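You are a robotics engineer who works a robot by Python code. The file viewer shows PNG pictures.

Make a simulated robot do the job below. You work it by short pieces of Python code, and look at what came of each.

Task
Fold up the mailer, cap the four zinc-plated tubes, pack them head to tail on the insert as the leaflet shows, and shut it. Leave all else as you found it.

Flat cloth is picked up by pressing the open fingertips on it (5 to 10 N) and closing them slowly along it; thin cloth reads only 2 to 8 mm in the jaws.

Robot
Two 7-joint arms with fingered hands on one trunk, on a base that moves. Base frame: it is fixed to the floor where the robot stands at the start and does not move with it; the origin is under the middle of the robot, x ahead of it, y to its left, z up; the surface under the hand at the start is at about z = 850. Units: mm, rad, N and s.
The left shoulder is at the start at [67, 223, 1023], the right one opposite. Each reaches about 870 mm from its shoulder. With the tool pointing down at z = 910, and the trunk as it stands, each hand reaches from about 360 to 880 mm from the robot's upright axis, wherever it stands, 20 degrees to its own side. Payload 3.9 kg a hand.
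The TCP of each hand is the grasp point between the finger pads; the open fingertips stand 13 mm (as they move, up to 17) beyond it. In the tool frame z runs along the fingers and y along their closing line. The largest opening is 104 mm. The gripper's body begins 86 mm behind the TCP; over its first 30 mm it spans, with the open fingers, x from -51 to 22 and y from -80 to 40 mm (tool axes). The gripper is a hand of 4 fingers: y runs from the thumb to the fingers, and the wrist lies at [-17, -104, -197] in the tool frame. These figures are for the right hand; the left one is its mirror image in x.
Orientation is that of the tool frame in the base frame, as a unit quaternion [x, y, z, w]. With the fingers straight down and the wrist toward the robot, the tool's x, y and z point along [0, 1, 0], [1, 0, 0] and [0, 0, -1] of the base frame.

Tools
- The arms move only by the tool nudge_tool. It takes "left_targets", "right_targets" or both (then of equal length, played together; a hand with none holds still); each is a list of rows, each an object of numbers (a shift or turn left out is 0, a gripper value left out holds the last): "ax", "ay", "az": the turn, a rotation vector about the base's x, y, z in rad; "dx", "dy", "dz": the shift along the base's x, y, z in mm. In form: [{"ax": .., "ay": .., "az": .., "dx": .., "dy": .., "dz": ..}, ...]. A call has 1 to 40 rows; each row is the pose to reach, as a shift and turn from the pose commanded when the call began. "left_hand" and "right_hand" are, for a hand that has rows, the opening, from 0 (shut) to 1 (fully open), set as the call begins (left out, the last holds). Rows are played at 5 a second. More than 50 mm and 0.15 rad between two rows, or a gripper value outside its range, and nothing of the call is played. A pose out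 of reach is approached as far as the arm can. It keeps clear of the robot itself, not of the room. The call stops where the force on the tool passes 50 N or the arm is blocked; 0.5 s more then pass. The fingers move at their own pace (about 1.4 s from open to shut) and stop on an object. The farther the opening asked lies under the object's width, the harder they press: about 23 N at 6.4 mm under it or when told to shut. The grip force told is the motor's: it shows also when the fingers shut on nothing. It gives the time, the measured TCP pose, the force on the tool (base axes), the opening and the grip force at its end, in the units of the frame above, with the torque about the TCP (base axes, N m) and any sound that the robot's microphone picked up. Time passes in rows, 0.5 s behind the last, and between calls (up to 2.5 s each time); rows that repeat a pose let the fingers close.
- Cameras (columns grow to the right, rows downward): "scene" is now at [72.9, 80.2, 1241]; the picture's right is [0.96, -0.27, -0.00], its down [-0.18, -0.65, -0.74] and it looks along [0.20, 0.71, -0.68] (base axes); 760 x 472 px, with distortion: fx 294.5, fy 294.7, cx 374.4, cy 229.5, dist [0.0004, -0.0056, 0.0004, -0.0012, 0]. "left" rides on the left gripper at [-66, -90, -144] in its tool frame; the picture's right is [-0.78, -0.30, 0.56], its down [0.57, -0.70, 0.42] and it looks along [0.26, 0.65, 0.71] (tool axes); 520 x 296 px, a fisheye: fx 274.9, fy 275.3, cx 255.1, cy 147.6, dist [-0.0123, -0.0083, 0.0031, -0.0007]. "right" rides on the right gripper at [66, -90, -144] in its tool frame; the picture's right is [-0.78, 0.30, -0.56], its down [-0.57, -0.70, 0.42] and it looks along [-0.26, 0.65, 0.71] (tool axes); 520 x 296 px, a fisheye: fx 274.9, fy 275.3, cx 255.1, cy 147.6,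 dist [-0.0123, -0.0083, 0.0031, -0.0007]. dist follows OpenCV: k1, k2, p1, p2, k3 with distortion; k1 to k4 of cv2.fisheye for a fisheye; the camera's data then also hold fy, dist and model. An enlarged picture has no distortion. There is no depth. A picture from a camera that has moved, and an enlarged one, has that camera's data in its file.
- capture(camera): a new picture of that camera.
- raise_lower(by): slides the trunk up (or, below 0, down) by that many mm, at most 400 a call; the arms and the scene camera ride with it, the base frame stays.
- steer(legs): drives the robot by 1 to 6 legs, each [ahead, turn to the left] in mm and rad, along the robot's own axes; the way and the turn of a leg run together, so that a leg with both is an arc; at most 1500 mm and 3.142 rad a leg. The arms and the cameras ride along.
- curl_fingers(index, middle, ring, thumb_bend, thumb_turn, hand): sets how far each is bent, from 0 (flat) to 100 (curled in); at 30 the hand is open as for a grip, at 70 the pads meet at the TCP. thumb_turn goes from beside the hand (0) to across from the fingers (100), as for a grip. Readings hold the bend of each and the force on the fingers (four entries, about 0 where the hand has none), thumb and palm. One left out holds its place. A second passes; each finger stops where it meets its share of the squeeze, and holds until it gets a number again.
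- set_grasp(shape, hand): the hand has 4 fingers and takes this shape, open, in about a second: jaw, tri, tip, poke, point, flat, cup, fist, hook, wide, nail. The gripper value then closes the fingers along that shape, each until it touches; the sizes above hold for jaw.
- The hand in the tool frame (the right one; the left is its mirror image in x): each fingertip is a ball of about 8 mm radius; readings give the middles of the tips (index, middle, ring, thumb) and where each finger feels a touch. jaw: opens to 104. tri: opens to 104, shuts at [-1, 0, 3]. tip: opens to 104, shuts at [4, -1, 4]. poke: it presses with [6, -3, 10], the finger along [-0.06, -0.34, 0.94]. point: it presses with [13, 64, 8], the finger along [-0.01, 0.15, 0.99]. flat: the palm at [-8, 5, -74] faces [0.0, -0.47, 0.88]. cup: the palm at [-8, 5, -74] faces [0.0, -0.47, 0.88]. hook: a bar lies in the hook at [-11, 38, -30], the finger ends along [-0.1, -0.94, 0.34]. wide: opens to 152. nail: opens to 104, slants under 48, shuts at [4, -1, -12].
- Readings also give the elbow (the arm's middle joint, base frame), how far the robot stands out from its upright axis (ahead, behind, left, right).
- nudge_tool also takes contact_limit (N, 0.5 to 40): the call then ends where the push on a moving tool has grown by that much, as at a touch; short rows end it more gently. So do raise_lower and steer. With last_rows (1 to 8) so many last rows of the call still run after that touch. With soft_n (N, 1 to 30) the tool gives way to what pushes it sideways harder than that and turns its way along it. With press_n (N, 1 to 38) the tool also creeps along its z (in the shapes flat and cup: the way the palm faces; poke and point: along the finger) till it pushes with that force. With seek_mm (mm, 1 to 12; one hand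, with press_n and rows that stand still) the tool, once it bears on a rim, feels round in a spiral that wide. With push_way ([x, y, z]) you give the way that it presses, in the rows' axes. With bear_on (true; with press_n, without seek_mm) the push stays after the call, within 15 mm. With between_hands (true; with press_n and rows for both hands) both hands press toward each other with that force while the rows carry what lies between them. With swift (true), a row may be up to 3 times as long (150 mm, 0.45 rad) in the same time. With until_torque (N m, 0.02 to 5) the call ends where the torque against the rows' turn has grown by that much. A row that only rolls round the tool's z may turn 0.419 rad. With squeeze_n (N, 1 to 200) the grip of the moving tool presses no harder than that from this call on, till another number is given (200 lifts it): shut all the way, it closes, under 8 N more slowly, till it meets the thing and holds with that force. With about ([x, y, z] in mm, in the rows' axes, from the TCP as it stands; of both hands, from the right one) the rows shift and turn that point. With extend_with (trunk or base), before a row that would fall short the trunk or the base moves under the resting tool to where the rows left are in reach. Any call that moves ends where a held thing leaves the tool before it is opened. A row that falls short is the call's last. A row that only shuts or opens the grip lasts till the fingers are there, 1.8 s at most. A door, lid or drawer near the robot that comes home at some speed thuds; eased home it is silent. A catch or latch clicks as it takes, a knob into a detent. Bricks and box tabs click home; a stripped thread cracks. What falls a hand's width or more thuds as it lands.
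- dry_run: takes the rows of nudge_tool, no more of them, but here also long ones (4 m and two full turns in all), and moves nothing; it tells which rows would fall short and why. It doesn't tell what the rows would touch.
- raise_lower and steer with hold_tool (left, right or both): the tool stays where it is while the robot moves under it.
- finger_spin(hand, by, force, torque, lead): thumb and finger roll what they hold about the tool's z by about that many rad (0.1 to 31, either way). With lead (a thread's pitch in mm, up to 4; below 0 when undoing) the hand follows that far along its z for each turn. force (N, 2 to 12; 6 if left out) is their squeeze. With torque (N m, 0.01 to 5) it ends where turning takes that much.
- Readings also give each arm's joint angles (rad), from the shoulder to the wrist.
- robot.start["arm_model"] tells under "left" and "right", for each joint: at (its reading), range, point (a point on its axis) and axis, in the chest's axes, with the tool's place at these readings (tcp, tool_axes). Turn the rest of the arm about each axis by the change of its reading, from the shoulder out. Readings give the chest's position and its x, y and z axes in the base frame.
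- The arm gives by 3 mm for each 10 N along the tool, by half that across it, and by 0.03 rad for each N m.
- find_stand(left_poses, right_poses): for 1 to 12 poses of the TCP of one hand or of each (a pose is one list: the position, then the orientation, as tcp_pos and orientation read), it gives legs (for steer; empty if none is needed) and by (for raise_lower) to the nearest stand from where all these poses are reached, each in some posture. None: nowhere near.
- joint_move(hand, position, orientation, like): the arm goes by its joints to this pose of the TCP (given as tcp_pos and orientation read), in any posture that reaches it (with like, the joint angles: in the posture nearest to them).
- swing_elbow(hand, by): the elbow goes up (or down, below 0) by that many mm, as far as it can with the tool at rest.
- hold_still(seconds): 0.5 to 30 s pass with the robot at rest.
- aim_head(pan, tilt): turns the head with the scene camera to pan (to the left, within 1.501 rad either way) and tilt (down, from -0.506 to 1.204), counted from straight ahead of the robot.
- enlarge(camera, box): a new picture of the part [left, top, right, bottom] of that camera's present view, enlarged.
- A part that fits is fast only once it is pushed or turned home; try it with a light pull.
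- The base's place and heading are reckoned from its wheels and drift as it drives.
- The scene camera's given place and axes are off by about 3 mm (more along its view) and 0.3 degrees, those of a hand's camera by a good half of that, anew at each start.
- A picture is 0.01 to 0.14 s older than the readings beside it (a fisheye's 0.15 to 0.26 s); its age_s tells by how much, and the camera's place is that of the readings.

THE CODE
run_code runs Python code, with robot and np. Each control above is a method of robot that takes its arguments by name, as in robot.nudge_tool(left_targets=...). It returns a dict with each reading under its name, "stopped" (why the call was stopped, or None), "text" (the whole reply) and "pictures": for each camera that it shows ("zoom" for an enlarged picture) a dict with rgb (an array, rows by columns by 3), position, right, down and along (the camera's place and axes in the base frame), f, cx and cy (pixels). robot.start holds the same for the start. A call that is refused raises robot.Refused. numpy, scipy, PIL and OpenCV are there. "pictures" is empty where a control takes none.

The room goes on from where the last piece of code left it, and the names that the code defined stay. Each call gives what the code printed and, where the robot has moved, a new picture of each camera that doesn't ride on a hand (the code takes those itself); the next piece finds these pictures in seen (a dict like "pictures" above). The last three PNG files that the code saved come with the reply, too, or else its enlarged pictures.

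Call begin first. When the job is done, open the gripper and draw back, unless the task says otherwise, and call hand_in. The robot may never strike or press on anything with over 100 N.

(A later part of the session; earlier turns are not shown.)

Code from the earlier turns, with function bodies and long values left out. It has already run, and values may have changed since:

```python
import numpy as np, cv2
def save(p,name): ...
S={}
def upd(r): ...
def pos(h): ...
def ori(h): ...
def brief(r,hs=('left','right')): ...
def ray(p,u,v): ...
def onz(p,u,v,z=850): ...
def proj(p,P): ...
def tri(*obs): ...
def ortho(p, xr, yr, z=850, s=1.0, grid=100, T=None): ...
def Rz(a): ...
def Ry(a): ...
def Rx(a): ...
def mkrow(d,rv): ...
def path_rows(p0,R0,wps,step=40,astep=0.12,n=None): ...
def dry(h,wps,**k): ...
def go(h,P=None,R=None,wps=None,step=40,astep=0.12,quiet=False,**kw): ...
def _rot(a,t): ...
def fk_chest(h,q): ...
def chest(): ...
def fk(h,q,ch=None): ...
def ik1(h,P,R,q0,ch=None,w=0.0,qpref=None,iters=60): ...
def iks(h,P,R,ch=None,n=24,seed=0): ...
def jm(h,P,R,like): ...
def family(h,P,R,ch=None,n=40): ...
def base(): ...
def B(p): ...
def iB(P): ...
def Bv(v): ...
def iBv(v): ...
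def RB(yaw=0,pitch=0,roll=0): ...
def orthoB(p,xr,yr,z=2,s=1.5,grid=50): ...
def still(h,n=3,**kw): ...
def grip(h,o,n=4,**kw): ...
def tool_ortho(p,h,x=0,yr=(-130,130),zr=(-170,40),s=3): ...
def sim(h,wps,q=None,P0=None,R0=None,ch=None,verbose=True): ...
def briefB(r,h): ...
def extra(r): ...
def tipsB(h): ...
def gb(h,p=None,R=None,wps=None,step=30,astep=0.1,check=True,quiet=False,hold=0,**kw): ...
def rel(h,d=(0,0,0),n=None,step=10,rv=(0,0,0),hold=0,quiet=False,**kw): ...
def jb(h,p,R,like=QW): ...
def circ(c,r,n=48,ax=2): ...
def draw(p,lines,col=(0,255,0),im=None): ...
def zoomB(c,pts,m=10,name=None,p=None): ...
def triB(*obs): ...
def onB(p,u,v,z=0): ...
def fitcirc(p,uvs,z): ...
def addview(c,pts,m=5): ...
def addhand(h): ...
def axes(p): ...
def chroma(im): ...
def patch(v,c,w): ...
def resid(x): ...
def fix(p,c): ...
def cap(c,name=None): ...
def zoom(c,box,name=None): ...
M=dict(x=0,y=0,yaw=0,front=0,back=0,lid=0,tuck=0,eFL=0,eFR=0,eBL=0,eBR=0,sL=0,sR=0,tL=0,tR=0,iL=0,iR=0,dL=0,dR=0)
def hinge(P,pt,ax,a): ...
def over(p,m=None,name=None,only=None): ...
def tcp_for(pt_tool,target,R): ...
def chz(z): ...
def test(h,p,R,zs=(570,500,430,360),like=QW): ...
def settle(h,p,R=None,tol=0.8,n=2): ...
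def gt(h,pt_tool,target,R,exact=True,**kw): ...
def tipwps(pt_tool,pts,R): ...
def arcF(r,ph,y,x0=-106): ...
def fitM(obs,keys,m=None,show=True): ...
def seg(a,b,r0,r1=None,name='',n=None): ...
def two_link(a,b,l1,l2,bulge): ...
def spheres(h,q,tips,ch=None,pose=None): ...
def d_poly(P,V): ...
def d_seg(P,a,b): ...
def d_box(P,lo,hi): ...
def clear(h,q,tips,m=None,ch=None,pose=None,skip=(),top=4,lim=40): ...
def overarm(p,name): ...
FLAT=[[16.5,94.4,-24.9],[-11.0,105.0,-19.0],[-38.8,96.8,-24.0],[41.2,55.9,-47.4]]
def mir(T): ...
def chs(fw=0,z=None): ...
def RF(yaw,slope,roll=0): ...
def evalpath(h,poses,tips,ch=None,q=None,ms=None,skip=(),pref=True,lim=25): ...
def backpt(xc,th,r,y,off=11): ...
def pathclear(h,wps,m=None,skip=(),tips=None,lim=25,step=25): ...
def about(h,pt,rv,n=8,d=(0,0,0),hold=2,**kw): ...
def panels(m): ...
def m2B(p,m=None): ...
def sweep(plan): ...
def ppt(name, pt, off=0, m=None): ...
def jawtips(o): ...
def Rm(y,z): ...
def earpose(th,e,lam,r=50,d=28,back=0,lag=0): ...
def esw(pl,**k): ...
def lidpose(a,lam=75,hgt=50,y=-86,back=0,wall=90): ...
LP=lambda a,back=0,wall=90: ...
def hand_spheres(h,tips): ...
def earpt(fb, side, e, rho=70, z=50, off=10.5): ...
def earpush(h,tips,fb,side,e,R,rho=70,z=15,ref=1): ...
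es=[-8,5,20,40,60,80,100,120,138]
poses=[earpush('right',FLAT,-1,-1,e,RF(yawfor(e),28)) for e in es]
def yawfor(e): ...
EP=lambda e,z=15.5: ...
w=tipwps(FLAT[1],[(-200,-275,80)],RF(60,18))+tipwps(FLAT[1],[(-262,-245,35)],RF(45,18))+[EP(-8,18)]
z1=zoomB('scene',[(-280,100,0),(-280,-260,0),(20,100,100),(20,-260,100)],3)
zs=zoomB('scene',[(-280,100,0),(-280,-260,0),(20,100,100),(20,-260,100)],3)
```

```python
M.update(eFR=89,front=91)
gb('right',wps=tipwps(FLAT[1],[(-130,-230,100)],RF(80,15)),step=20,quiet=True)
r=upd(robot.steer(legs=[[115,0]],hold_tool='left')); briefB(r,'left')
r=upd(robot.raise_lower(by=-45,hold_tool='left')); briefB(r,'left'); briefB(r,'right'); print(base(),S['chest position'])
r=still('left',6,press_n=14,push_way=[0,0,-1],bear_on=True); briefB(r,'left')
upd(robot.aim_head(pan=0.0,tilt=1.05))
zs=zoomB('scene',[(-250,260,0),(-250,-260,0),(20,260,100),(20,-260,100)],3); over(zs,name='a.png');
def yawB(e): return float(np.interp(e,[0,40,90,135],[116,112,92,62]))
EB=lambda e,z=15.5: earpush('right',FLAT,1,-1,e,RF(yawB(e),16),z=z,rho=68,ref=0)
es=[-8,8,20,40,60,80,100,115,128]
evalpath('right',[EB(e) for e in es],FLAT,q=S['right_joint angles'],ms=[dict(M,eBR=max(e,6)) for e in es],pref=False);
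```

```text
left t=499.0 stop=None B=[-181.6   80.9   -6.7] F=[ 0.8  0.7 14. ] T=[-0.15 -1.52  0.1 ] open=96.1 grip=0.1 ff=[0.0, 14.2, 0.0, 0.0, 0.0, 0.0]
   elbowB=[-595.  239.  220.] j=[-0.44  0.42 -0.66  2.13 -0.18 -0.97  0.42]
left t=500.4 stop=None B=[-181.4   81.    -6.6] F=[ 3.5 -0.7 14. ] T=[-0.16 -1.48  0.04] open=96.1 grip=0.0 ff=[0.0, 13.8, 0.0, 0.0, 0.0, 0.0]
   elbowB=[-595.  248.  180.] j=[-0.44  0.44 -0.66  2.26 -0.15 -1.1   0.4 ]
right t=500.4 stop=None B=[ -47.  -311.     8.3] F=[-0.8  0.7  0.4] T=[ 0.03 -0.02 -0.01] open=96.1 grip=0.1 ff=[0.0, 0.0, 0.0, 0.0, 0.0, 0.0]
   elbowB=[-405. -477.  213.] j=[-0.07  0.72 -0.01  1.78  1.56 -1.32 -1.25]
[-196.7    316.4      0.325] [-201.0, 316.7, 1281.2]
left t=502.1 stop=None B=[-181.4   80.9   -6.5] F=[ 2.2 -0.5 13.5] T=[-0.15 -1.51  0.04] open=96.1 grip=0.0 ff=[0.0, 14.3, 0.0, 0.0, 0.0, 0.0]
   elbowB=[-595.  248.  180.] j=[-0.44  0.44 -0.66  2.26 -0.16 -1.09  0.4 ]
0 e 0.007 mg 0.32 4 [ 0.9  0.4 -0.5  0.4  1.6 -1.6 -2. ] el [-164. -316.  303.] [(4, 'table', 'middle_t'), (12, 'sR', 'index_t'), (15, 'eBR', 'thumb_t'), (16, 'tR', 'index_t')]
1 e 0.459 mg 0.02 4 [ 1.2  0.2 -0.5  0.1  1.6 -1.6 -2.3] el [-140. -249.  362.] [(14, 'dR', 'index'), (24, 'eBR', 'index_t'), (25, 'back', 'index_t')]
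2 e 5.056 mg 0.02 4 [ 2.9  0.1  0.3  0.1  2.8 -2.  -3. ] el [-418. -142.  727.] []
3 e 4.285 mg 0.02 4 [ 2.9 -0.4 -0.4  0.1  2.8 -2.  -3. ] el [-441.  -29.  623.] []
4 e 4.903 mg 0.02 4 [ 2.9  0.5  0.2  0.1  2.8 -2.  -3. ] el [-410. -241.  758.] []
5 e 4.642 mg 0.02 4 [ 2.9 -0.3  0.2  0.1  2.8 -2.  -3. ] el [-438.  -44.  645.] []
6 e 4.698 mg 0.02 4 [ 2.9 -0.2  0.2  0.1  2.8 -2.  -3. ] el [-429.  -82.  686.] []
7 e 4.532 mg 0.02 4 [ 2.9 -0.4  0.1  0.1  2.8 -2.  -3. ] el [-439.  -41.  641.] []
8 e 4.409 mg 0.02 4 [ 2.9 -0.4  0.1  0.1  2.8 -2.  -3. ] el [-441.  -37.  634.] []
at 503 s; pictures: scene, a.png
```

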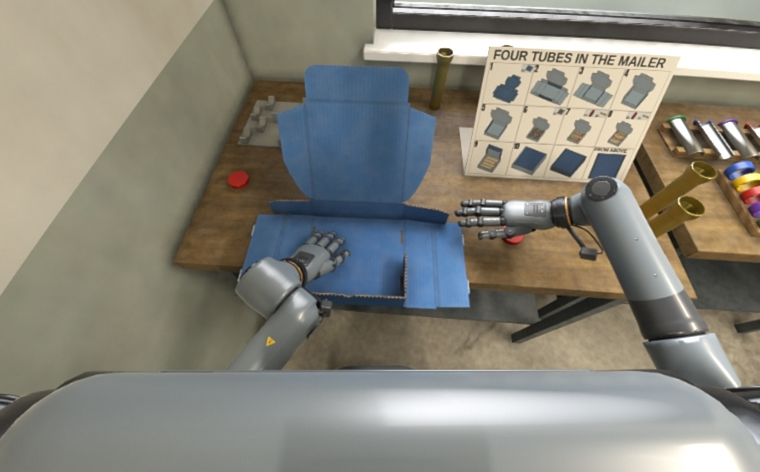

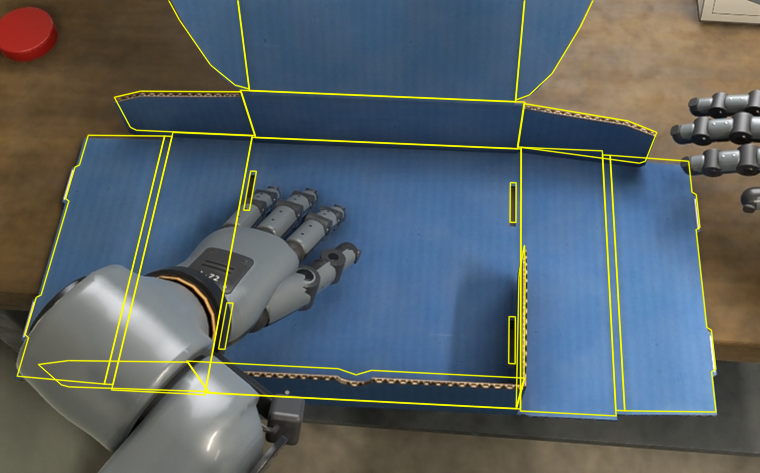

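```python
M.update(front=86)
def yawB(e): return float(np.interp(e,[0,40,90,135],[101,101,88,62]))
EB=lambda e,z=15.5: earpush('right',FLAT,1,-1,e,RF(yawB(e),18),z=z,rho=76,ref=0)
es=[-10,8,20,40,60,80,100,115,128]
evalpath('right',[EB(e) for e in es],FLAT,q=S['right_joint angles'],ms=[dict(M,eBR=max(e,6)) for e in es],pref=False);
w=[(EB(-10)[0]+[5,-55,25],EB(-10)[1]),EB(-10)]; pathclear('right',w,M)
```

```text
0 e 0.001 mg 0.52 6 [ 0.5  0.6 -0.3  1.1  1.6 -1.5 -1.6] el [-245. -405.  238.] [(4, 'table', 'middle_t'), (10, 'eBR', 'thumb_t'), (16, 'sR', 'index_t'), (18, 'iR', 'thumb_t')]
1 e 0.0 mg 0.53 6 [ 0.4  0.6 -0.3  1.2  1.6 -1.5 -1.6] el [-270. -422.  228.] [(0, 'eBR', 'index_t'), (3, 'table', 'middle_t'), (4, 'iR', 'index_t'), (4, 'tR', 'index_t')]
2 e 0.0 mg 0.54 6 [ 0.4  0.6 -0.3  1.3  1.6 -1.5 -1.5] el [-287. -431.  223.] [(0, 'eBR', 'index_t'), (3, 'sR', 'middle_t'), (3, 'table', 'middle_t'), (4, 'iR', 'index_t')]
3 e 0.0 mg 0.57 6 [ 0.3  0.7 -0.3  1.5  1.6 -1.4 -1.5] el [-310. -441.  216.] [(0, 'eBR', 'index_t'), (0, 'sR', 'middle_t'), (3, 'table', 'middle_t'), (5, 'tR', 'index_t')]
4 e 0.0 mg 0.67 6 [ 0.1  0.7 -0.3  1.6  1.5 -1.3 -1.4] el [-348. -453.  207.] [(0, 'eBR', 'index_t'), (0, 'sR', 'middle_t'), (3, 'table', 'middle_t'), (15, 'tR', 'middle_t')]
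5 e 0.0 mg 0.73 4 [ 0.   0.7 -0.3  1.8  1.4 -1.2 -1.2] el [-377. -457.  201.] [(0, 'eBR', 'middle_t'), (0, 'sR', 'middle_t'), (3, 'table', 'middle_t'), (8, 'floor', 'middle_t')]
6 e 0.0 mg 0.59 4 [-0.1  0.7 -0.3  1.9  1.3 -1.1 -1.1] el [-413. -457.  195.] [(0, 'floor', 'middle_t'), (0, 'sR', 'middle_t'), (1, 'eBR', 'middle_t'), (3, 'table', 'middle_t')]
7 e 0.0 mg 0.48 4 [-0.2  0.6 -0.3  2.   1.1 -1.  -0.9] el [-445. -451.  190.] [(0, 'floor', 'middle_t'), (1, 'eBR', 'middle_t'), (3, 'sR', 'ring_t'), (4, 'table', 'middle_t')]
8 e 0.0 mg 0.41 4 [-0.3  0.6 -0.4  2.1  0.9 -0.9 -0.7] el [-470. -436.  183.] [(-11, 'eFR', 'thumb_t'), (0, 'floor', 'middle_t'), (1, 'eBR', 'middle_t'), (3, 'table', 'middle_t')]
  path right margin 0.41 err 0.0 q [ 0.5  0.6 -0.3  1.1  1.5 -1.5 -1.6] [(3, 'table', 'middle_t'), (9, 'eBR', 'middle_t'), (15, 'sR', 'index_t'), (18, 'iR', 'thumb_t'), (18, 'tR', 'index_t')]
at 503 s; pictures: none, as the robot has not moved
```

```python
def yawB(e): return float(np.interp(e,[0,40,90,135],[101,101,88,68]))
EB=lambda e,z=18: earpush('right',FLAT,1,-1,e,RF(yawB(e),18),z=z,rho=float(np.interp(e,[60,100,130],[76,72,66])),ref=0)
es=[100,115,129]
evalpath('right',[EB(e) for e in es],FLAT,q=S['right_joint angles'],ms=[dict(M,eBR=max(e,6)) for e in es],pref=False);
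w=[(EB(-12)[0]+[5,-55,25],EB(-12)[1]),EB(-12)]
gb('right',wps=w,step=15,contact_limit=4); settle('right',*EB(-8))
r=gb('right',wps=[EB(e) for e in range(5,81,15)],step=8,astep=0.06,hold=1,contact_limit=6)
zs=zoomB('scene',[(-250,100,0),(-250,-260,0),(40,100,100),(40,-260,100)],3); over(zs,dict(M,eBR=80),name='a.png');
```

```text
0 e 0.0 mg 0.61 4 [-0.1  0.6 -0.3  1.9  1.3 -1.2 -1.1] el [-409. -447.  189.] [(1, 'eBR', 'middle_t'), (2, 'floor', 'middle_t'), (2, 'sR', 'middle_t'), (6, 'table', 'middle_t')]
1 e 0.0 mg 0.53 4 [-0.1  0.6 -0.3  2.   1.2 -1.1 -1. ] el [-433. -441.  184.] [(1, 'eBR', 'middle_t'), (2, 'floor', 'middle_t'), (6, 'sR', 'ring_t'), (6, 'table', 'middle_t')]
2 e 0.0 mg 0.47 4 [-0.2  0.5 -0.3  2.   1.  -1.  -0.8] el [-453. -431.  178.] [(1, 'eBR', 'middle_t'), (1, 'eFR', 'thumb_t'), (2, 'floor', 'middle_t'), (6, 'sR', 'ring_t')]
right t=510.4 stop=None B=[  54.2 -247.4  -26.5] F=[-0.   0.7  0.6] T=[-0.01  0.   -0.03] open=96.1 grip=0.1 ff=[0.0, 0.0, 0.0, 0.0, 0.0, 0.1]
   elbowB=[-240. -395.  237.] j=[ 0.54  0.55 -0.29  1.06  1.51 -1.52 -1.61]
right settled [  46.7 -248.7  -29.3]
right t=517.6 stop=None B=[ -59.6 -213.6  -23.8] F=[ 0.7 -1.1 -1. ] T=[ 0.    0.   -0.03] open=0.1 grip=0.1 ff=[0.0, 0.9, 0.0, 0.0, 0.0, 0.0]
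   elbowB=[-380. -446.  193.] j=[ 0.04  0.62 -0.25  1.79  1.41 -1.31 -1.24]
at 518 s; pictures: scene, a.png
```

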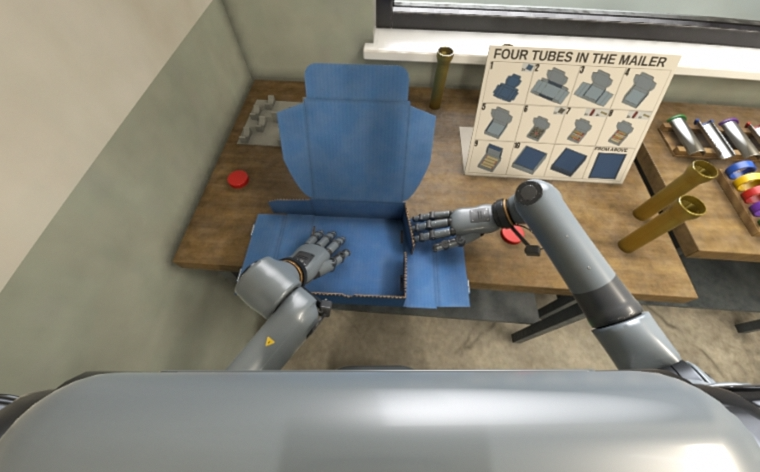

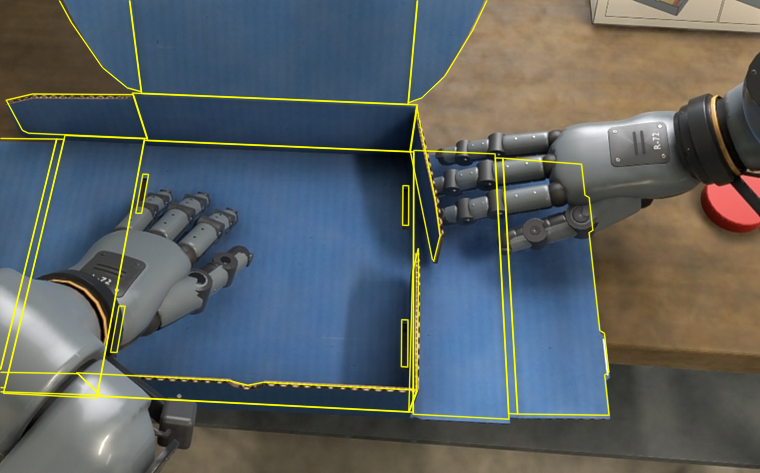

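```python
r=gb('right',wps=[EB(e) for e in (92,105,118,129)],step=8,astep=0.06,hold=3,contact_limit=6)
z1=zoomB('scene',[(-250,100,0),(-250,-260,0),(40,100,100),(40,-260,100)],3); over(z1,dict(M,eBR=129),name='b.png');
r=gb('right',wps=[EB(e,20) for e in (110,90,70)]+[(EB(70)[0]+[0,-50,25],EB(70)[1])],step=10,astep=0.08,hold=2)
zs=zoomB('scene',[(-250,100,0),(-250,-260,0),(40,100,100),(40,-260,100)],3); over(zs,dict(M,eBR=87),name='a.png'); cap('right','c.png');
```

```text
right t=521.2 stop=None B=[ -94.3 -166.8  -24.8] F=[-0.6 -0.9 -0.3] T=[ 0.07 -0.04 -0.02] open=0.1 grip=0.0 ff=[0.0, 1.2, 0.1, 0.1, 0.0, 0.0]
   elbowB=[-454. -429.  176.] j=[-0.21  0.52 -0.32  2.05  1.02 -1.03 -0.85]
right t=525.1 stop=None B=[ -51.9 -270.4   -3. ] F=[-0.5 -0.3  0.2] T=[-0.01  0.02 -0.02] open=0.1 grip=0.1 ff=[0.0, 0.0, 0.1, 0.1, 0.0, 0.0]
   elbowB=[-370. -471.  214.] j=[ 0.05  0.72 -0.16  1.74  1.54 -1.41 -1.32]
at 525 s; pictures: scene, b.png, a.png, c.png
```

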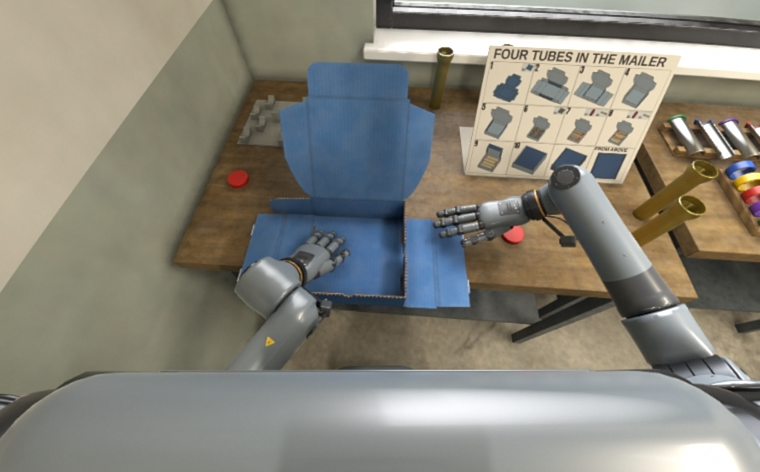

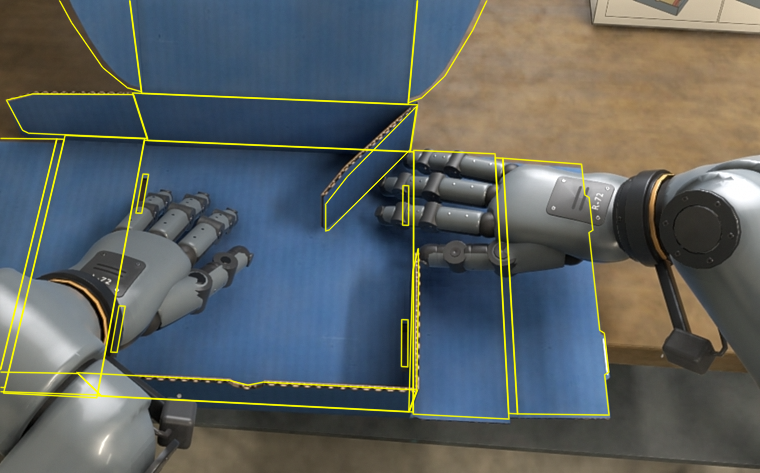

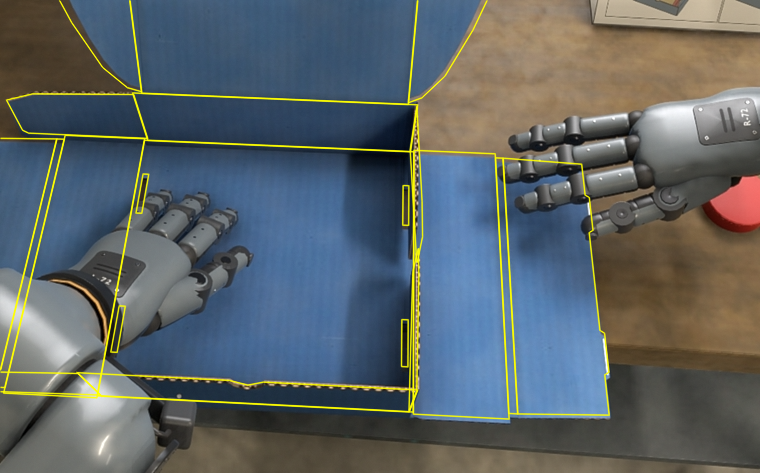

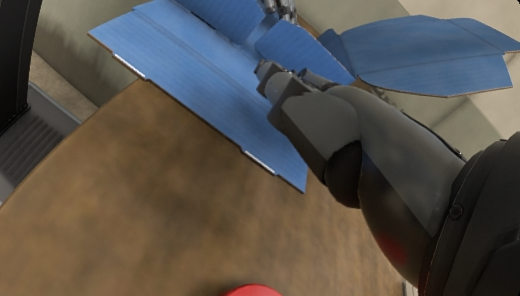

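```python
M.update(eBR=89.5)
def sidept(side,s,phi,ri=45,off=10.5,X=0):
    def dv(a): a=np.radians(a); return np.array([0,side*np.cos(a),np.sin(a)])
    p=np.array([X,side*113.3,2])+67.7*dv(s)+6.3*dv(s+phi/2)+ri*dv(s+phi)-off*dv(s+phi+90)
    return m2B(p)
def SA(s,phi,X,yaw,sl,ri=45,dz=0):
    R=RF(yaw,sl); return tcp_for(FLAT[1],sidept(-1,s,phi,ri,X=X)+[0,0,dz],R),R
planA=[(0,0,-83,75,-3),(10,0,-83,76,-3),(20,0,-75,78,0),(35,0,-50,82,3),(50,0,-25,86,6),(70,0,-10,88,10),(90,5,-10,88,14),(90,35,-10,88,20),(90,65,-10,88,30),(90,95,-10,88,40)]
poses=[SA(*a) for a in planA]
evalpath('right',poses,FLAT,q=S['right_joint angles'],ms=[dict(M,sR=a[0],tR=a[1]/2,iR=a[1]/2) for a in planA],pref=False);
p0,R0=SA(0,0,-83,75,-3,dz=-8); w=[(p0+[20,-60,110],RF(78,10)),(p0+[-15,-60,70],R0),(p0+[-15,-60,0],R0),(p0,R0)]; pathclear('right',w,M)
```

```text
0 e 0.0 mg 0.58 1 [-0.6  0.5  0.1  1.8  1.9 -1.3 -1.8] el [-557. -443.  213.] [(-2, 'iR', 'ring_t'), (2, 'table', 'ring_t')]
1 e 0.0 mg 0.56 1 [-0.6  0.6  0.1  1.8  1.9 -1.3 -1.8] el [-562. -449.  220.] [(1, 'iR', 'middle_t'), (8, 'table', 'ring_t')]
2 e 0.0 mg 0.56 1 [-0.6  0.6  0.1  1.9  1.9 -1.3 -1.7] el [-559. -462.  229.] [(1, 'iR', 'middle_t'), (25, 'table', 'ring_t')]
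3 e 0.0 mg 0.49 4 [-0.5  0.7  0.1  2.   1.8 -1.3 -1.5] el [-532. -480.  231.] [(0, 'iR', 'middle_t')]
4 e 0.0 mg 0.45 4 [-0.4  0.8  0.1  2.1  1.8 -1.3 -1.4] el [-496. -493.  231.] [(1, 'iR', 'middle_t')]
5 e 0.0 mg 0.35 4 [-0.3  0.8 -0.   2.2  1.7 -1.3 -1.2] el [-470. -501.  234.] [(1, 'iR', 'middle_t')]
6 e 0.001 mg 0.23 4 [-0.3  0.8 -0.1  2.3  1.5 -1.2 -1. ] el [-453. -503.  234.] [(1, 'iR', 'middle_t')]
7 e 0.0 mg 0.16 4 [-0.2  0.9 -0.2  2.4  1.4 -1.2 -0.8] el [-431. -506.  236.] [(1, 'iR', 'middle_t')]
8 e 0.001 mg 0.11 4 [-0.   0.9 -0.4  2.4  1.2 -1.3 -0.6] el [-394. -504.  239.] [(1, 'iR', 'middle_t')]
9 e 0.0 mg 0.12 4 [ 0.1  0.9 -0.6  2.4  1.  -1.4 -0.4] el [-356. -492.  237.] [(1, 'iR', 'middle_t')]
  path right margin 0.41 err 0.0 q [-0.6  0.5  0.1  1.8  1.8 -1.3 -1.8] [(2, 'table', 'ring_t'), (6, 'iR', 'middle_t')]
at 525 s; pictures: none, as the robot has not moved
```

```python
gb('right',wps=[(p0+[90,-40,110],RF(78,10))],step=20,quiet=True)
r=upd(robot.raise_lower(by=45,hold_tool='left')); r=upd(robot.steer(legs=[[-85,0]],hold_tool='left')); briefB(r,'left'); briefB(r,'right')
r=still('left',6,press_n=17,push_way=[0,0,-1],bear_on=True); briefB(r,'left')
upd(robot.aim_head(pan=0.0,tilt=1.0))
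zs=zoomB('scene',[(-250,260,0),(-250,-260,0),(20,260,100),(20,-260,100)],3); over(zs,name='a.png');
p0,R0=SA(0,0,-88,72,-3,dz=-8); w=[(p0+[-15,-60,70],R0),(p0+[-15,-60,0],R0),(p0,R0)]; pathclear('right',w,M)
gb('right',wps=w,step=15,contact_limit=4); print(tipsB('right'))
```

```text
left t=531.2 stop=None B=[-179.    79.8   -5.7] F=[-0.7  1.4 14.1] T=[-0.2  -1.49  0.14] open=96.1 grip=0.0 ff=[0.0, 13.9, 0.0, 0.0, 0.1, 0.0]
   elbowB=[-597.  232.  198.] j=[-0.18  0.36 -0.6   1.97 -0.02 -1.04  0.38]
right t=531.2 stop=None B=[-220.3 -346.4   64.6] F=[-1.6  1.2  0.2] T=[-0.01  0.   -0.01] open=0.1 grip=0.1 ff=[0.0, 0.0, 0.1, 0.1, 0.0, 0.0]
   elbowB=[-584. -495.  272.] j=[-0.41  0.72  0.19  2.    1.72 -1.33 -1.35]
left t=532.9 stop=None B=[-180.5   80.    -8.8] F=[-3.7  1.8 16. ] T=[-0.22 -1.76  0.13] open=96.1 grip=0.1 ff=[0.1, 16.2, 0.1, 0.0, 0.1, 0.0]
   elbowB=[-600.  233.  196.] j=[-0.19  0.36 -0.6   1.96 -0.03 -1.02  0.38]
  path right margin 0.59 err 0.0 q [-0.3  0.4  0.1  1.5  1.8 -1.3 -1.8] [(6, 'iR', 'middle_t'), (8, 'table', 'ring_t')]
right t=543.3 stop=None B=[-237.  -296.   -89.4] F=[ 0.3 -0.6 -0.6] T=[0. 0. 0.] open=0.1 grip=0.1 ff=[0.1, 0.0, 0.0, 0.0, 0.0, 0.0]
   elbowB=[-565. -418.  213.] j=[-0.29  0.41  0.09  1.46  1.75 -1.29 -1.84]
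[[-231.736 -227.293  -16.436]
 [-202.219 -225.454  -15.54 ]
 [-178.293 -242.741  -17.215]
 [-269.62  -262.926  -19.507]]
at 543 s; pictures: scene, a.png
```

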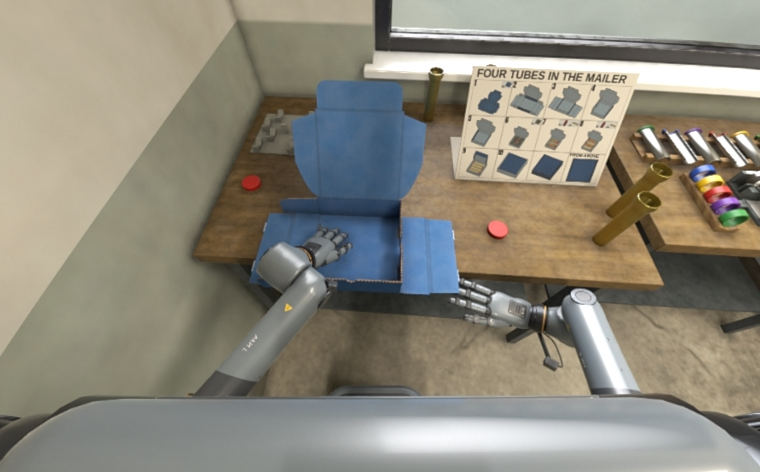

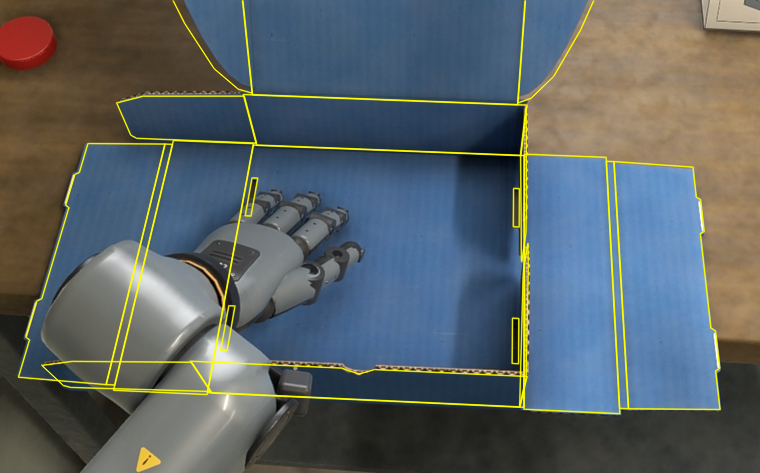

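```python
planA=[(0,0,-88,72,-3,25,-5),(8,0,-88,73,-3,25),(16,0,-84,75,-2,25),(26,0,-68,79,0,25),(38,0,-48,83,2,25)]
r=gb('right',wps=[SA(*a) for a in planA],step=8,astep=0.06,hold=2); briefB(r,'left')
z1=zoomB('scene',[(-250,100,0),(-250,-260,0),(40,100,100),(40,-260,140)],3); over(z1,dict(M,sR=38),name='b.png');
planA=[(50,0,-28,86,5,28),(65,0,-12,88,9,30),(78,0,-10,88,12,35),(90,4,-10,88,14,40)]
r=gb('right',wps=[SA(*a) for a in planA],step=8,astep=0.06,hold=2); briefB(r,'left')
zs=zoomB('scene',[(-250,100,0),(-250,-260,0),(40,100,100),(40,-260,140)],3); over(zs,dict(M,sR=90,tR=2,iR=2),name='a.png'); cap('right','c.png');
```

```text
right t=547.8 stop=None B=[-183.4 -270.4  -12. ] F=[-1.2 -1.5 -2. ] T=[-0.06 -0.01  0.02] open=96.0 grip=0.1 ff=[0.0, 2.1, 0.0, 0.1, 0.0, 0.0]
   elbowB=[-522. -443.  224.] j=[-0.16  0.54 -0.01  1.66  1.67 -1.34 -1.55]
left t=547.8 stop=None B=[-179.9   80.3   -8.2] F=[-0.1  1.2 16.4] T=[-0.16 -1.77  0.13] open=96.1 grip=0.1 ff=[0.0, 16.2, 0.1, 0.0, 0.1, 0.1]
   elbowB=[-596.  233.  196.] j=[-0.19  0.36 -0.6   1.96 -0.03 -1.02  0.38]
right t=553.1 stop=None B=[-140.8 -203.    70. ] F=[-0.7 -0.4 -0.3] T=[ 0.09 -0.03  0.  ] open=96.0 grip=0.0 ff=[0.0, 0.9, 0.1, 0.1, 0.0, 0.1]
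   elbowB=[-468. -450.  234.] j=[ 0.01  0.6  -0.18  1.92  1.44 -1.33 -1.13]
left t=553.1 stop=None B=[-179.9   80.3   -8.1] F=[-1.1  0.7 16.6] T=[-0.16 -1.71  0.07] open=96.1 grip=0.0 ff=[0.0, 16.1, 0.1, 0.0, 0.0, 0.1]
   elbowB=[-596.  233.  196.] j=[-0.19  0.36 -0.6   1.96 -0.03 -1.02  0.38]
at 553 s; pictures: scene, b.png, a.png, c.png
```

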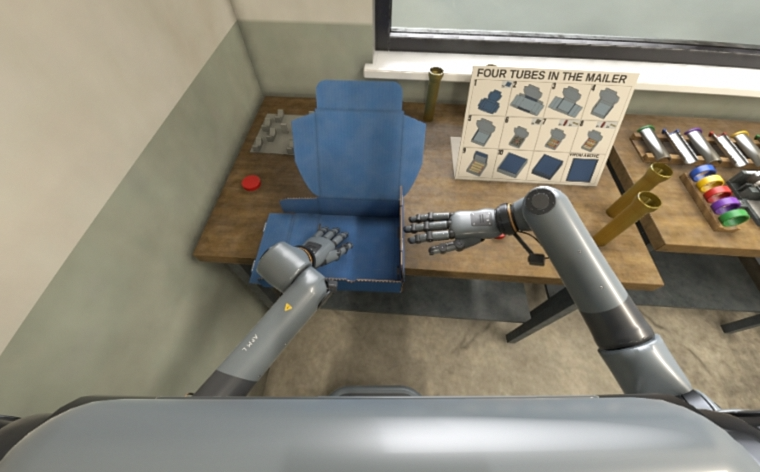

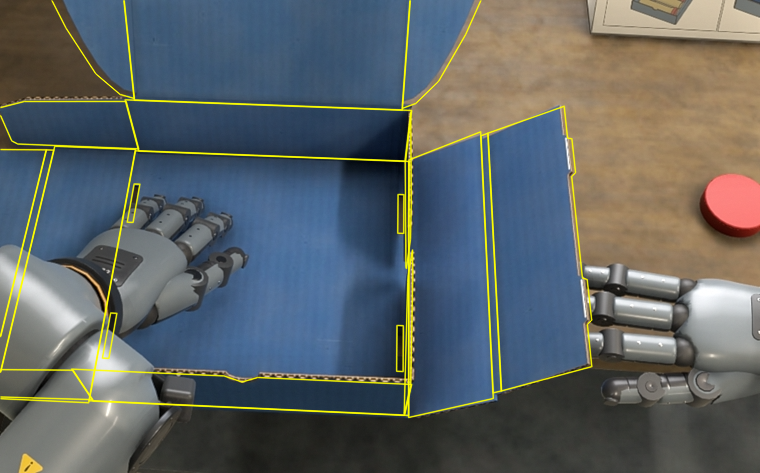

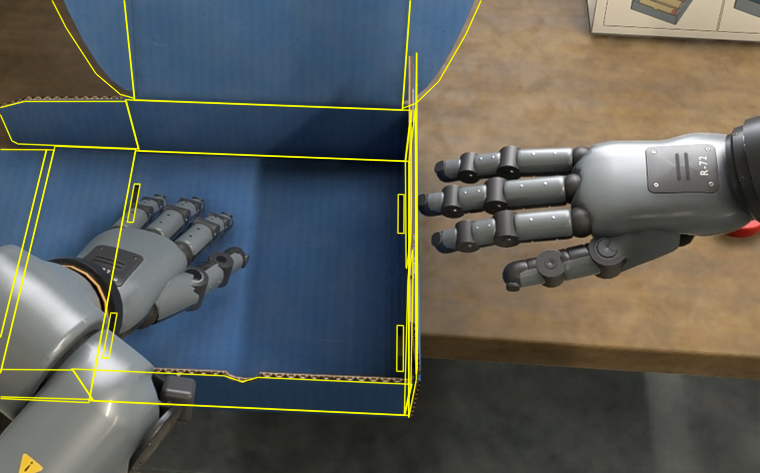

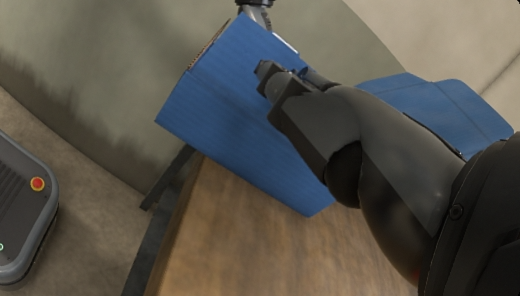

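```python
planA=[(90,20,-8,88,18,46),(90,40,-8,88,25,48),(90,60,-8,88,33,48)]
r=gb('right',wps=[SA(*a) for a in planA],step=6,astep=0.06,hold=2,contact_limit=12); briefB(r,'left')
z1=zoomB('scene',[(-250,60,0),(-250,-160,0),(40,60,100),(40,-160,140)],3); over(z1,dict(M,sR=90,tR=30,iR=30),name='b.png');
planA=[(90,80,-8,88,42,48),(90,100,-8,88,52,48)]
r=gb('right',wps=[SA(*a) for a in planA],step=6,astep=0.06,hold=2,contact_limit=12); briefB(r,'left'); print(tipsB('right'))
zs=zoomB('scene',[(-250,60,0),(-250,-160,0),(40,60,100),(40,-160,140)],3); over(zs,dict(M,sR=90,tR=50,iR=50),name='a.png'); 
zl=zoomB('left',[(-240,-30,0),(-240,-130,0),(0,-30,100),(0,-130,100),(-240,-130,100)],3,name='c.png')
```

```text
right t=555.9 stop=None B=[-143.3 -170.4   95.9] F=[ 0.7 -3.2  1.2] T=[ 0.15 -0.01 -0.02] open=96.0 grip=0.0 ff=[0.0, 2.4, 0.1, 0.0, 0.0, 0.1]
   elbowB=[-426. -450.  241.] j=[ 0.17  0.64 -0.41  2.06  1.09 -1.42 -0.72]
left t=555.9 stop=None B=[-179.9   80.1   -7.8] F=[-1.5  0.9 16.1] T=[-0.2  -1.81  0.14] open=96.1 grip=0.1 ff=[0.1, 16.9, 0.0, 0.1, 0.1, 0.0]
   elbowB=[-596.  233.  196.] j=[-0.19  0.36 -0.6   1.96 -0.03 -1.02  0.38]
right t=558.0 stop=None B=[-142.9 -151.6   97.6] F=[0.5 1.8 3. ] T=[ 0.35 -0.06 -0.01] open=96.0 grip=0.0 ff=[0.1, 2.8, 0.1, 0.0, 0.0, 0.1]
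   elbowB=[-364. -419.  255.] j=[ 0.39  0.59 -0.66  2.    0.87 -1.62 -0.49]
left t=558.0 stop=None B=[-179.9   80.2   -8.4] F=[-1.5  1.6 18. ] T=[-0.2  -1.87  0.07] open=96.1 grip=0.1 ff=[0.1, 17.5, 0.0, 0.0, 0.0, 0.1]
   elbowB=[-597.  231.  197.] j=[-0.19  0.36 -0.6   1.96 -0.03 -1.02  0.38]
[[-156.998  -54.004   84.456]
 [-128.886  -46.698   75.479]
 [-100.686  -54.302   82.106]
 [-182.041  -80.809  119.949]]
at 558 s; pictures: scene, b.png, a.png, c.png
```

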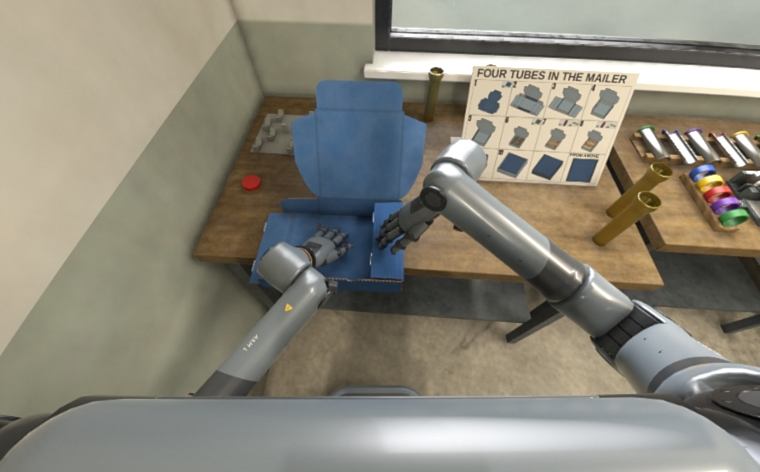

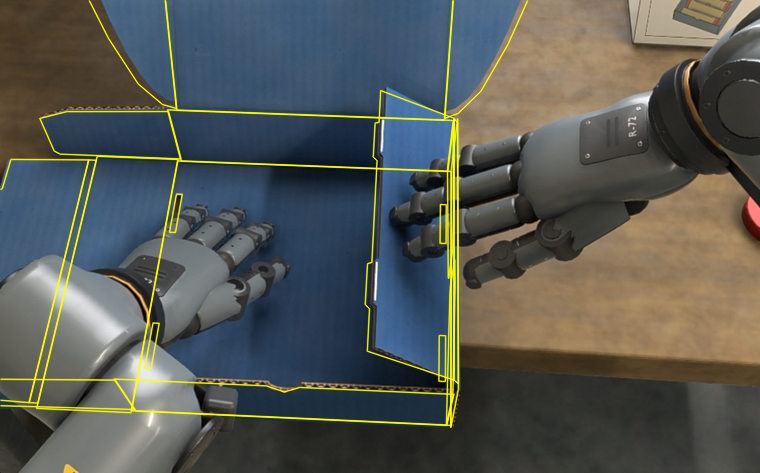

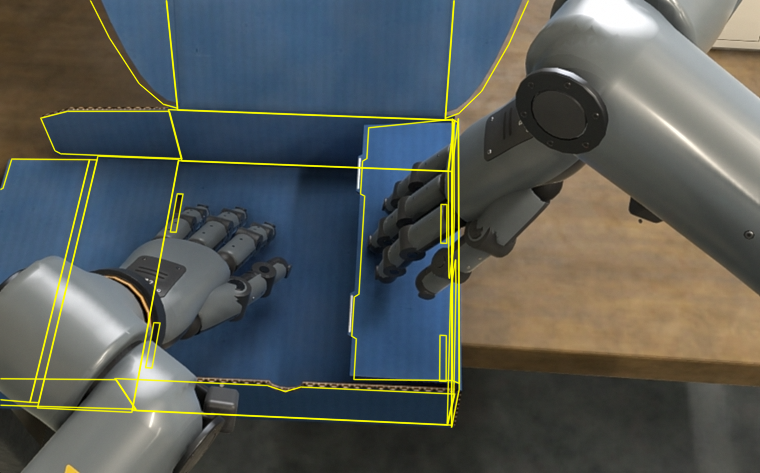

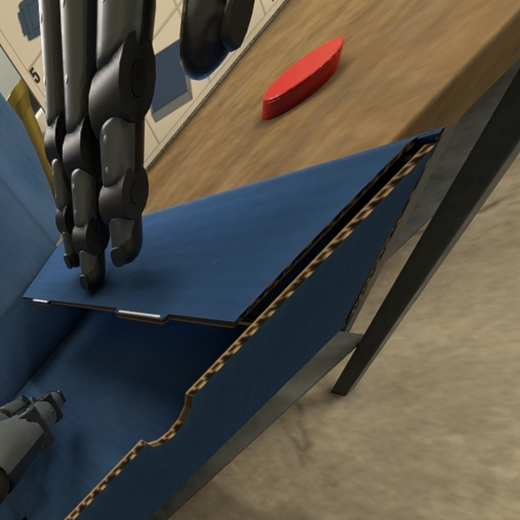

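```python
def curl(h,**k):
    upd(robot.curl_fingers(hand=h,**k)); return upd(robot.hold_still(seconds=0.5))
r=curl('right',thumb_turn=100,thumb_bend=70); r=upd(robot.hold_still(seconds=1)); print(S['right_fingertips'],S['right_bend'])
tg=m2B((-8,-60,77))
for b,pt in[(7,16),(14,9),(21,2),(28,-5),(35,-12)]:
    r=curl('right',index=b,middle=b,ring=b); R=RB(91,pt,0); T=S['right_fingertips']
    print(b,T,tipsB('right')[1],iBv(S['right_ft_force']))
    gb('right',tcp_for(T[1],tg,R),R,step=6,astep=0.06,quiet=True)
briefB(S,'right'); print(tipsB('right'))
zl=zoomB('left',[(-240,-30,0),(-240,-140,0),(0,-30,100),(0,-140,100),(-240,-140,100)],3,name='c.png')
```

```text
[[16.9, 94.9, -24.6], [-11.4, 105.4, -19.1], [-39.4, 97.0, -23.0], [37.4, -5.7, -4.2]] [0.0, 0.0, 0.0, 76.0, 71.0]
7 [[15.9, 90.2, -16.7], [-10.4, 100.3, -12.6], [-38.0, 90.2, -16.5], [0.7, -2.8, -1.3]] [-129.158  -54.506   71.26 ] [0.518 1.316 2.   ]
14 [[15.1, 81.1, -9.2], [-10.6, 89.8, -5.5], [-37.4, 81.7, -10.1], [2.1, -3.5, 0.6]] [-126.686  -59.996   72.762] [-0.594  0.963  2.3  ]
21 [[13.9, 71.6, -2.3], [-10.7, 78.8, 0.1], [-35.8, 72.6, -4.3], [0.2, -9.0, 2.1]] [-130.977  -59.455   73.067] [0.059 1.116 2.8  ]
28 [[11.7, 58.2, 3.1], [-11.3, 69.9, 4.4], [-34.5, 62.9, -1.0], [0.2, -7.6, 2.6]] [-127.11   -60.629   72.379] [-0.942  1.662  3.   ]
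35 [[11.7, 56.2, 4.3], [-10.6, 56.4, 3.8], [-33.7, 52.3, 0.3], [0.2, -7.6, 2.6]] [-128.87   -61.837   76.088] [-1.08   1.079  2.6  ]
right t=575.6 stop=None B=[-137.6 -106.4   69.6] F=[-0.3 -1.6  0.4] T=[ 0.03 -0.03  0.03] open=51.2 grip=0.7 ff=[0.0, 0.9, 0.0, 0.0, 1.2, 0.1]
   elbowB=[-420. -421.  227.] j=[ 0.18  0.53 -0.44  1.9   1.24 -1.26 -0.93]
[[-150.606  -50.795   76.917]
 [-127.282  -55.887   76.925]
 [-105.106  -54.381   79.955]
 [-136.32  -115.683   66.731]]
at 576 s; pictures: scene, c.png
```

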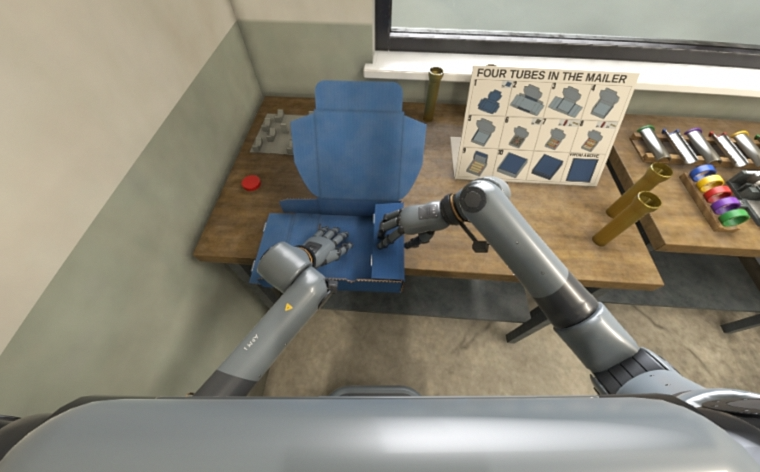

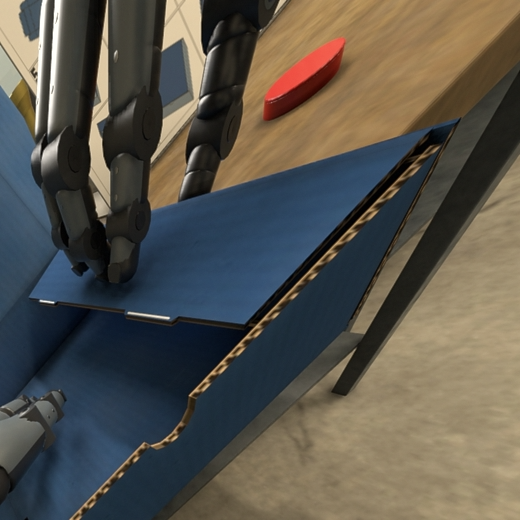

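```python
def thumb_to(h,side,z,pt,yaw,y=123.5,X=-16,**k):
    R=RB(yaw,pt,0); r=gb(h,tcp_for(S[h+'_fingertips'][3],m2B((X,side*y,z)),R),R,step=4,astep=0.04,hold=1,**k); print(Rz(-M['yaw']).apply(tipsB(h)-[M['x'],M['y'],0]).round(1)); return r
thumb_to('right',-1,55,-5,92,contact_limit=12)
r=curl('right',index=42,middle=42,ring=40); briefB(r,'right')
thumb_to('right',-1,40,0,92,contact_limit=12)
r=curl('right',index=50,middle=50,ring=48); briefB(r,'right')
zl=zoomB('left',[(-240,-30,0),(-240,-140,0),(0,-30,100),(0,-140,100),(-240,-140,100)],3,name='c.png')
zs=zoomB('scene',[(-250,60,0),(-250,-160,0),(40,60,100),(40,-160,140)],3); over(zs,dict(M,sR=90,tR=90,iR=60),name='a.png'); 
```

```text
right t=577.3 stop=None B=[-136.7 -104.5   58.8] F=[-1.7 -4.4  5.1] T=[ 0.13 -0.03  0.  ] open=48.0 grip=3.7 ff=[0.0, 2.1, 0.0, 0.0, 5.5, 0.0]
   elbowB=[-408. -413.  230.] j=[ 0.23  0.52 -0.51  1.88  1.13 -1.28 -0.86]
[[ -29.4  -58.5   59.5]
 [  -7.3  -64.6   59. ]
 [  15.9  -63.3   63.3]
 [ -18.7 -121.    56.5]]
right t=579.1 stop=None B=[-134.1 -104.5   57.3] F=[-0.6 -2.5  4.1] T=[ 0.12 -0.02  0.04] open=51.5 grip=4.0 ff=[0.0, 2.8, 0.0, 0.0, 4.8, 0.1]
   elbowB=[-410. -415.  229.] j=[ 0.23  0.52 -0.52  1.88  1.13 -1.28 -0.86]
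right t=580.6 stop=None B=[-134.4 -104.3   42.9] F=[ 0.6 -2.2  7.4] T=[ 0.19 -0.05  0.  ] open=51.5 grip=4.3 ff=[0.1, 4.2, 0.0, 0.1, 4.5, 0.0]
   elbowB=[-400. -411.  229.] j=[ 0.26  0.52 -0.57  1.85  1.06 -1.29 -0.83]
[[ -27.5  -56.4   40.3]
 [  -5.6  -72.5   39.7]
 [  18.6  -68.2   43.3]
 [ -17.5 -121.3   40.5]]
right t=582.7 stop=None B=[-134.9 -104.2   41.3] F=[1.7 1.  3. ] T=[ 0.07 -0.04  0.02] open=34.1 grip=3.5 ff=[0.0, 4.3, 0.0, 0.0, 2.3, 0.0]
   elbowB=[-403. -410.  229.] j=[ 0.26  0.52 -0.58  1.84  1.05 -1.29 -0.82]
at 583 s; pictures: scene, c.png, a.png
```

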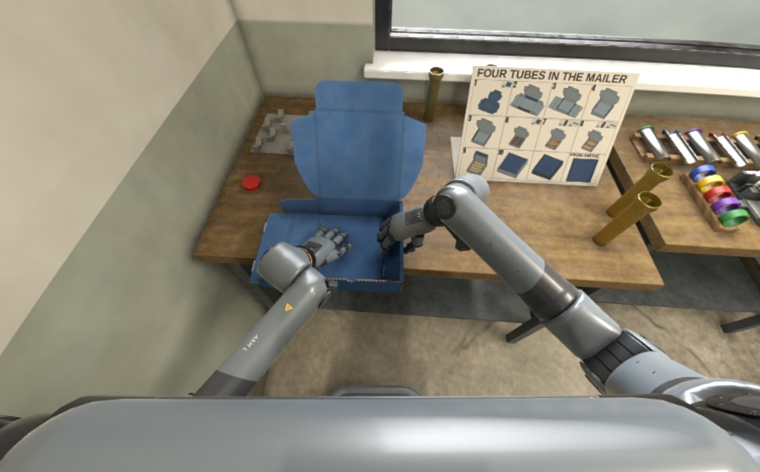

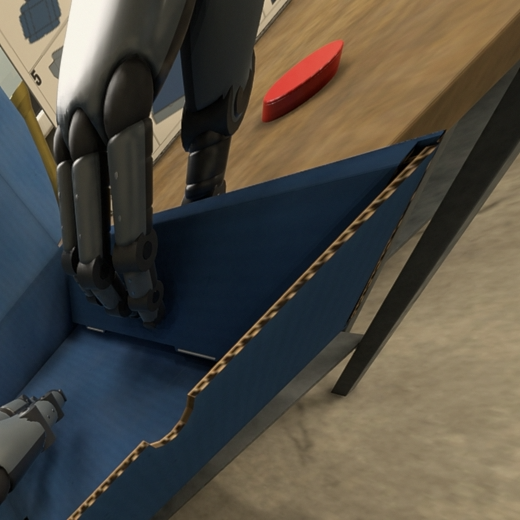

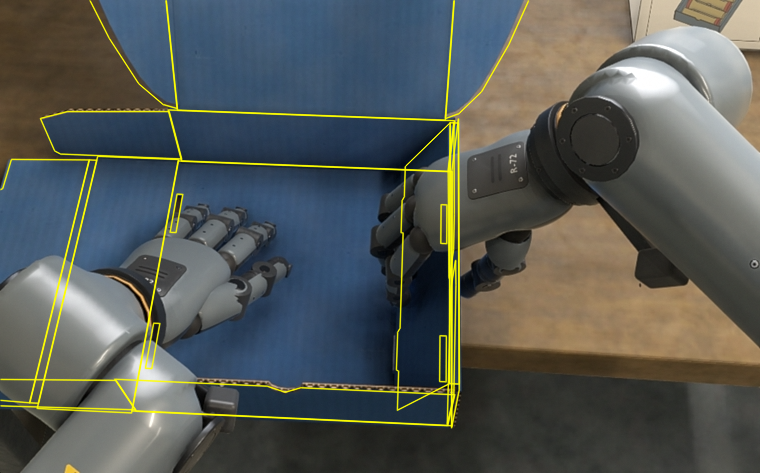

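```python
thumb_to('right',-1,28,2,92,contact_limit=12)
for b in(58,66,72):
    r=upd(robot.curl_fingers(hand='right',index=b,middle=b,ring=b)); extra(r); briefB(r,'right'); print(S['right_bend'],Rz(-M['yaw']).apply(tipsB('right')-[M['x'],M['y'],0]).round(1))
zl=zoomB('left',[(-240,-30,0),(-240,-140,0),(0,-30,100),(0,-140,100),(-240,-140,100)],3,name='c.png')
zs=zoomB('scene',[(-250,60,0),(-250,-160,0),(40,60,100),(40,-160,140)],3); over(zs,dict(M,sR=90,tR=90,iR=90),name='a.png'); 
```

```text
right t=584.2 stop=None B=[-134.9 -105.1   30.3] F=[0.2 0.3 4.9] T=[ 0.13 -0.04  0.03] open=33.0 grip=3.5 ff=[0.0, 3.8, 0.0, 0.0, 2.0, 0.1]
   elbowB=[-399. -406.  232.] j=[ 0.28  0.51 -0.61  1.82  1.01 -1.29 -0.8 ]
[[ -25.9  -74.9   23.5]
 [  -6.   -82.3   25.1]
 [  17.2  -79.1   28.8]
 [ -17.8 -122.9   30. ]]
right t=585.5 stop=None B=[-134.8 -100.8   29.8] F=[0.6 7.2 4.3] T=[0.07 0.03 0.07] open=23.8 grip=7.5 ff=[4.9, 3.1, 3.5, 0.0, 4.5, 0.1]
   elbowB=[-396. -404.  230.] j=[ 0.28  0.5  -0.61  1.82  1.01 -1.29 -0.8 ]
[55.0, 55.0, 56.0, 70.0, 100.0] [[ -25.4  -84.9   24.2]
 [  -4.8  -83.9   25.5]
 [  15.1  -86.3   27.2]
 [ -15.9 -122.6   27.3]]
right t=586.8 stop=None B=[-134.5 -101.4   31.3] F=[-0.3  7.6  7.7] T=[ 0.23 -0.08  0.08] open=23.7 grip=9.0 ff=[4.4, 4.8, 4.0, 0.0, 4.1, 0.0]
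   elbowB=[-396. -404.  230.] j=[ 0.28  0.51 -0.61  1.82  1.02 -1.29 -0.8 ]
[54.0, 55.0, 56.0, 69.0, 100.0] [[ -25.4  -86.    24.6]
 [  -4.   -86.1   23.9]
 [  16.   -87.3   28.3]
 [ -14.8 -122.7   29.1]]
right t=588.1 stop=None B=[-134.4 -100.8   31.1] F=[0.1 8.2 5.3] T=[ 0.3  -0.12  0.16] open=21.6 grip=17.6 ff=[7.1, 9.1, 6.1, 0.0, 12.8, 0.0]
   elbowB=[-396. -404.  230.] j=[ 0.28  0.5  -0.61  1.82  1.02 -1.28 -0.8 ]
[55.0, 55.0, 57.0, 69.0, 100.0] [[ -24.8  -86.4   24.1]
 [  -4.7  -86.5   22.9]
 [  15.2  -87.2   28.3]
 [ -15.4 -122.2   28.2]]
at 588 s; pictures: scene, c.png, a.png
```

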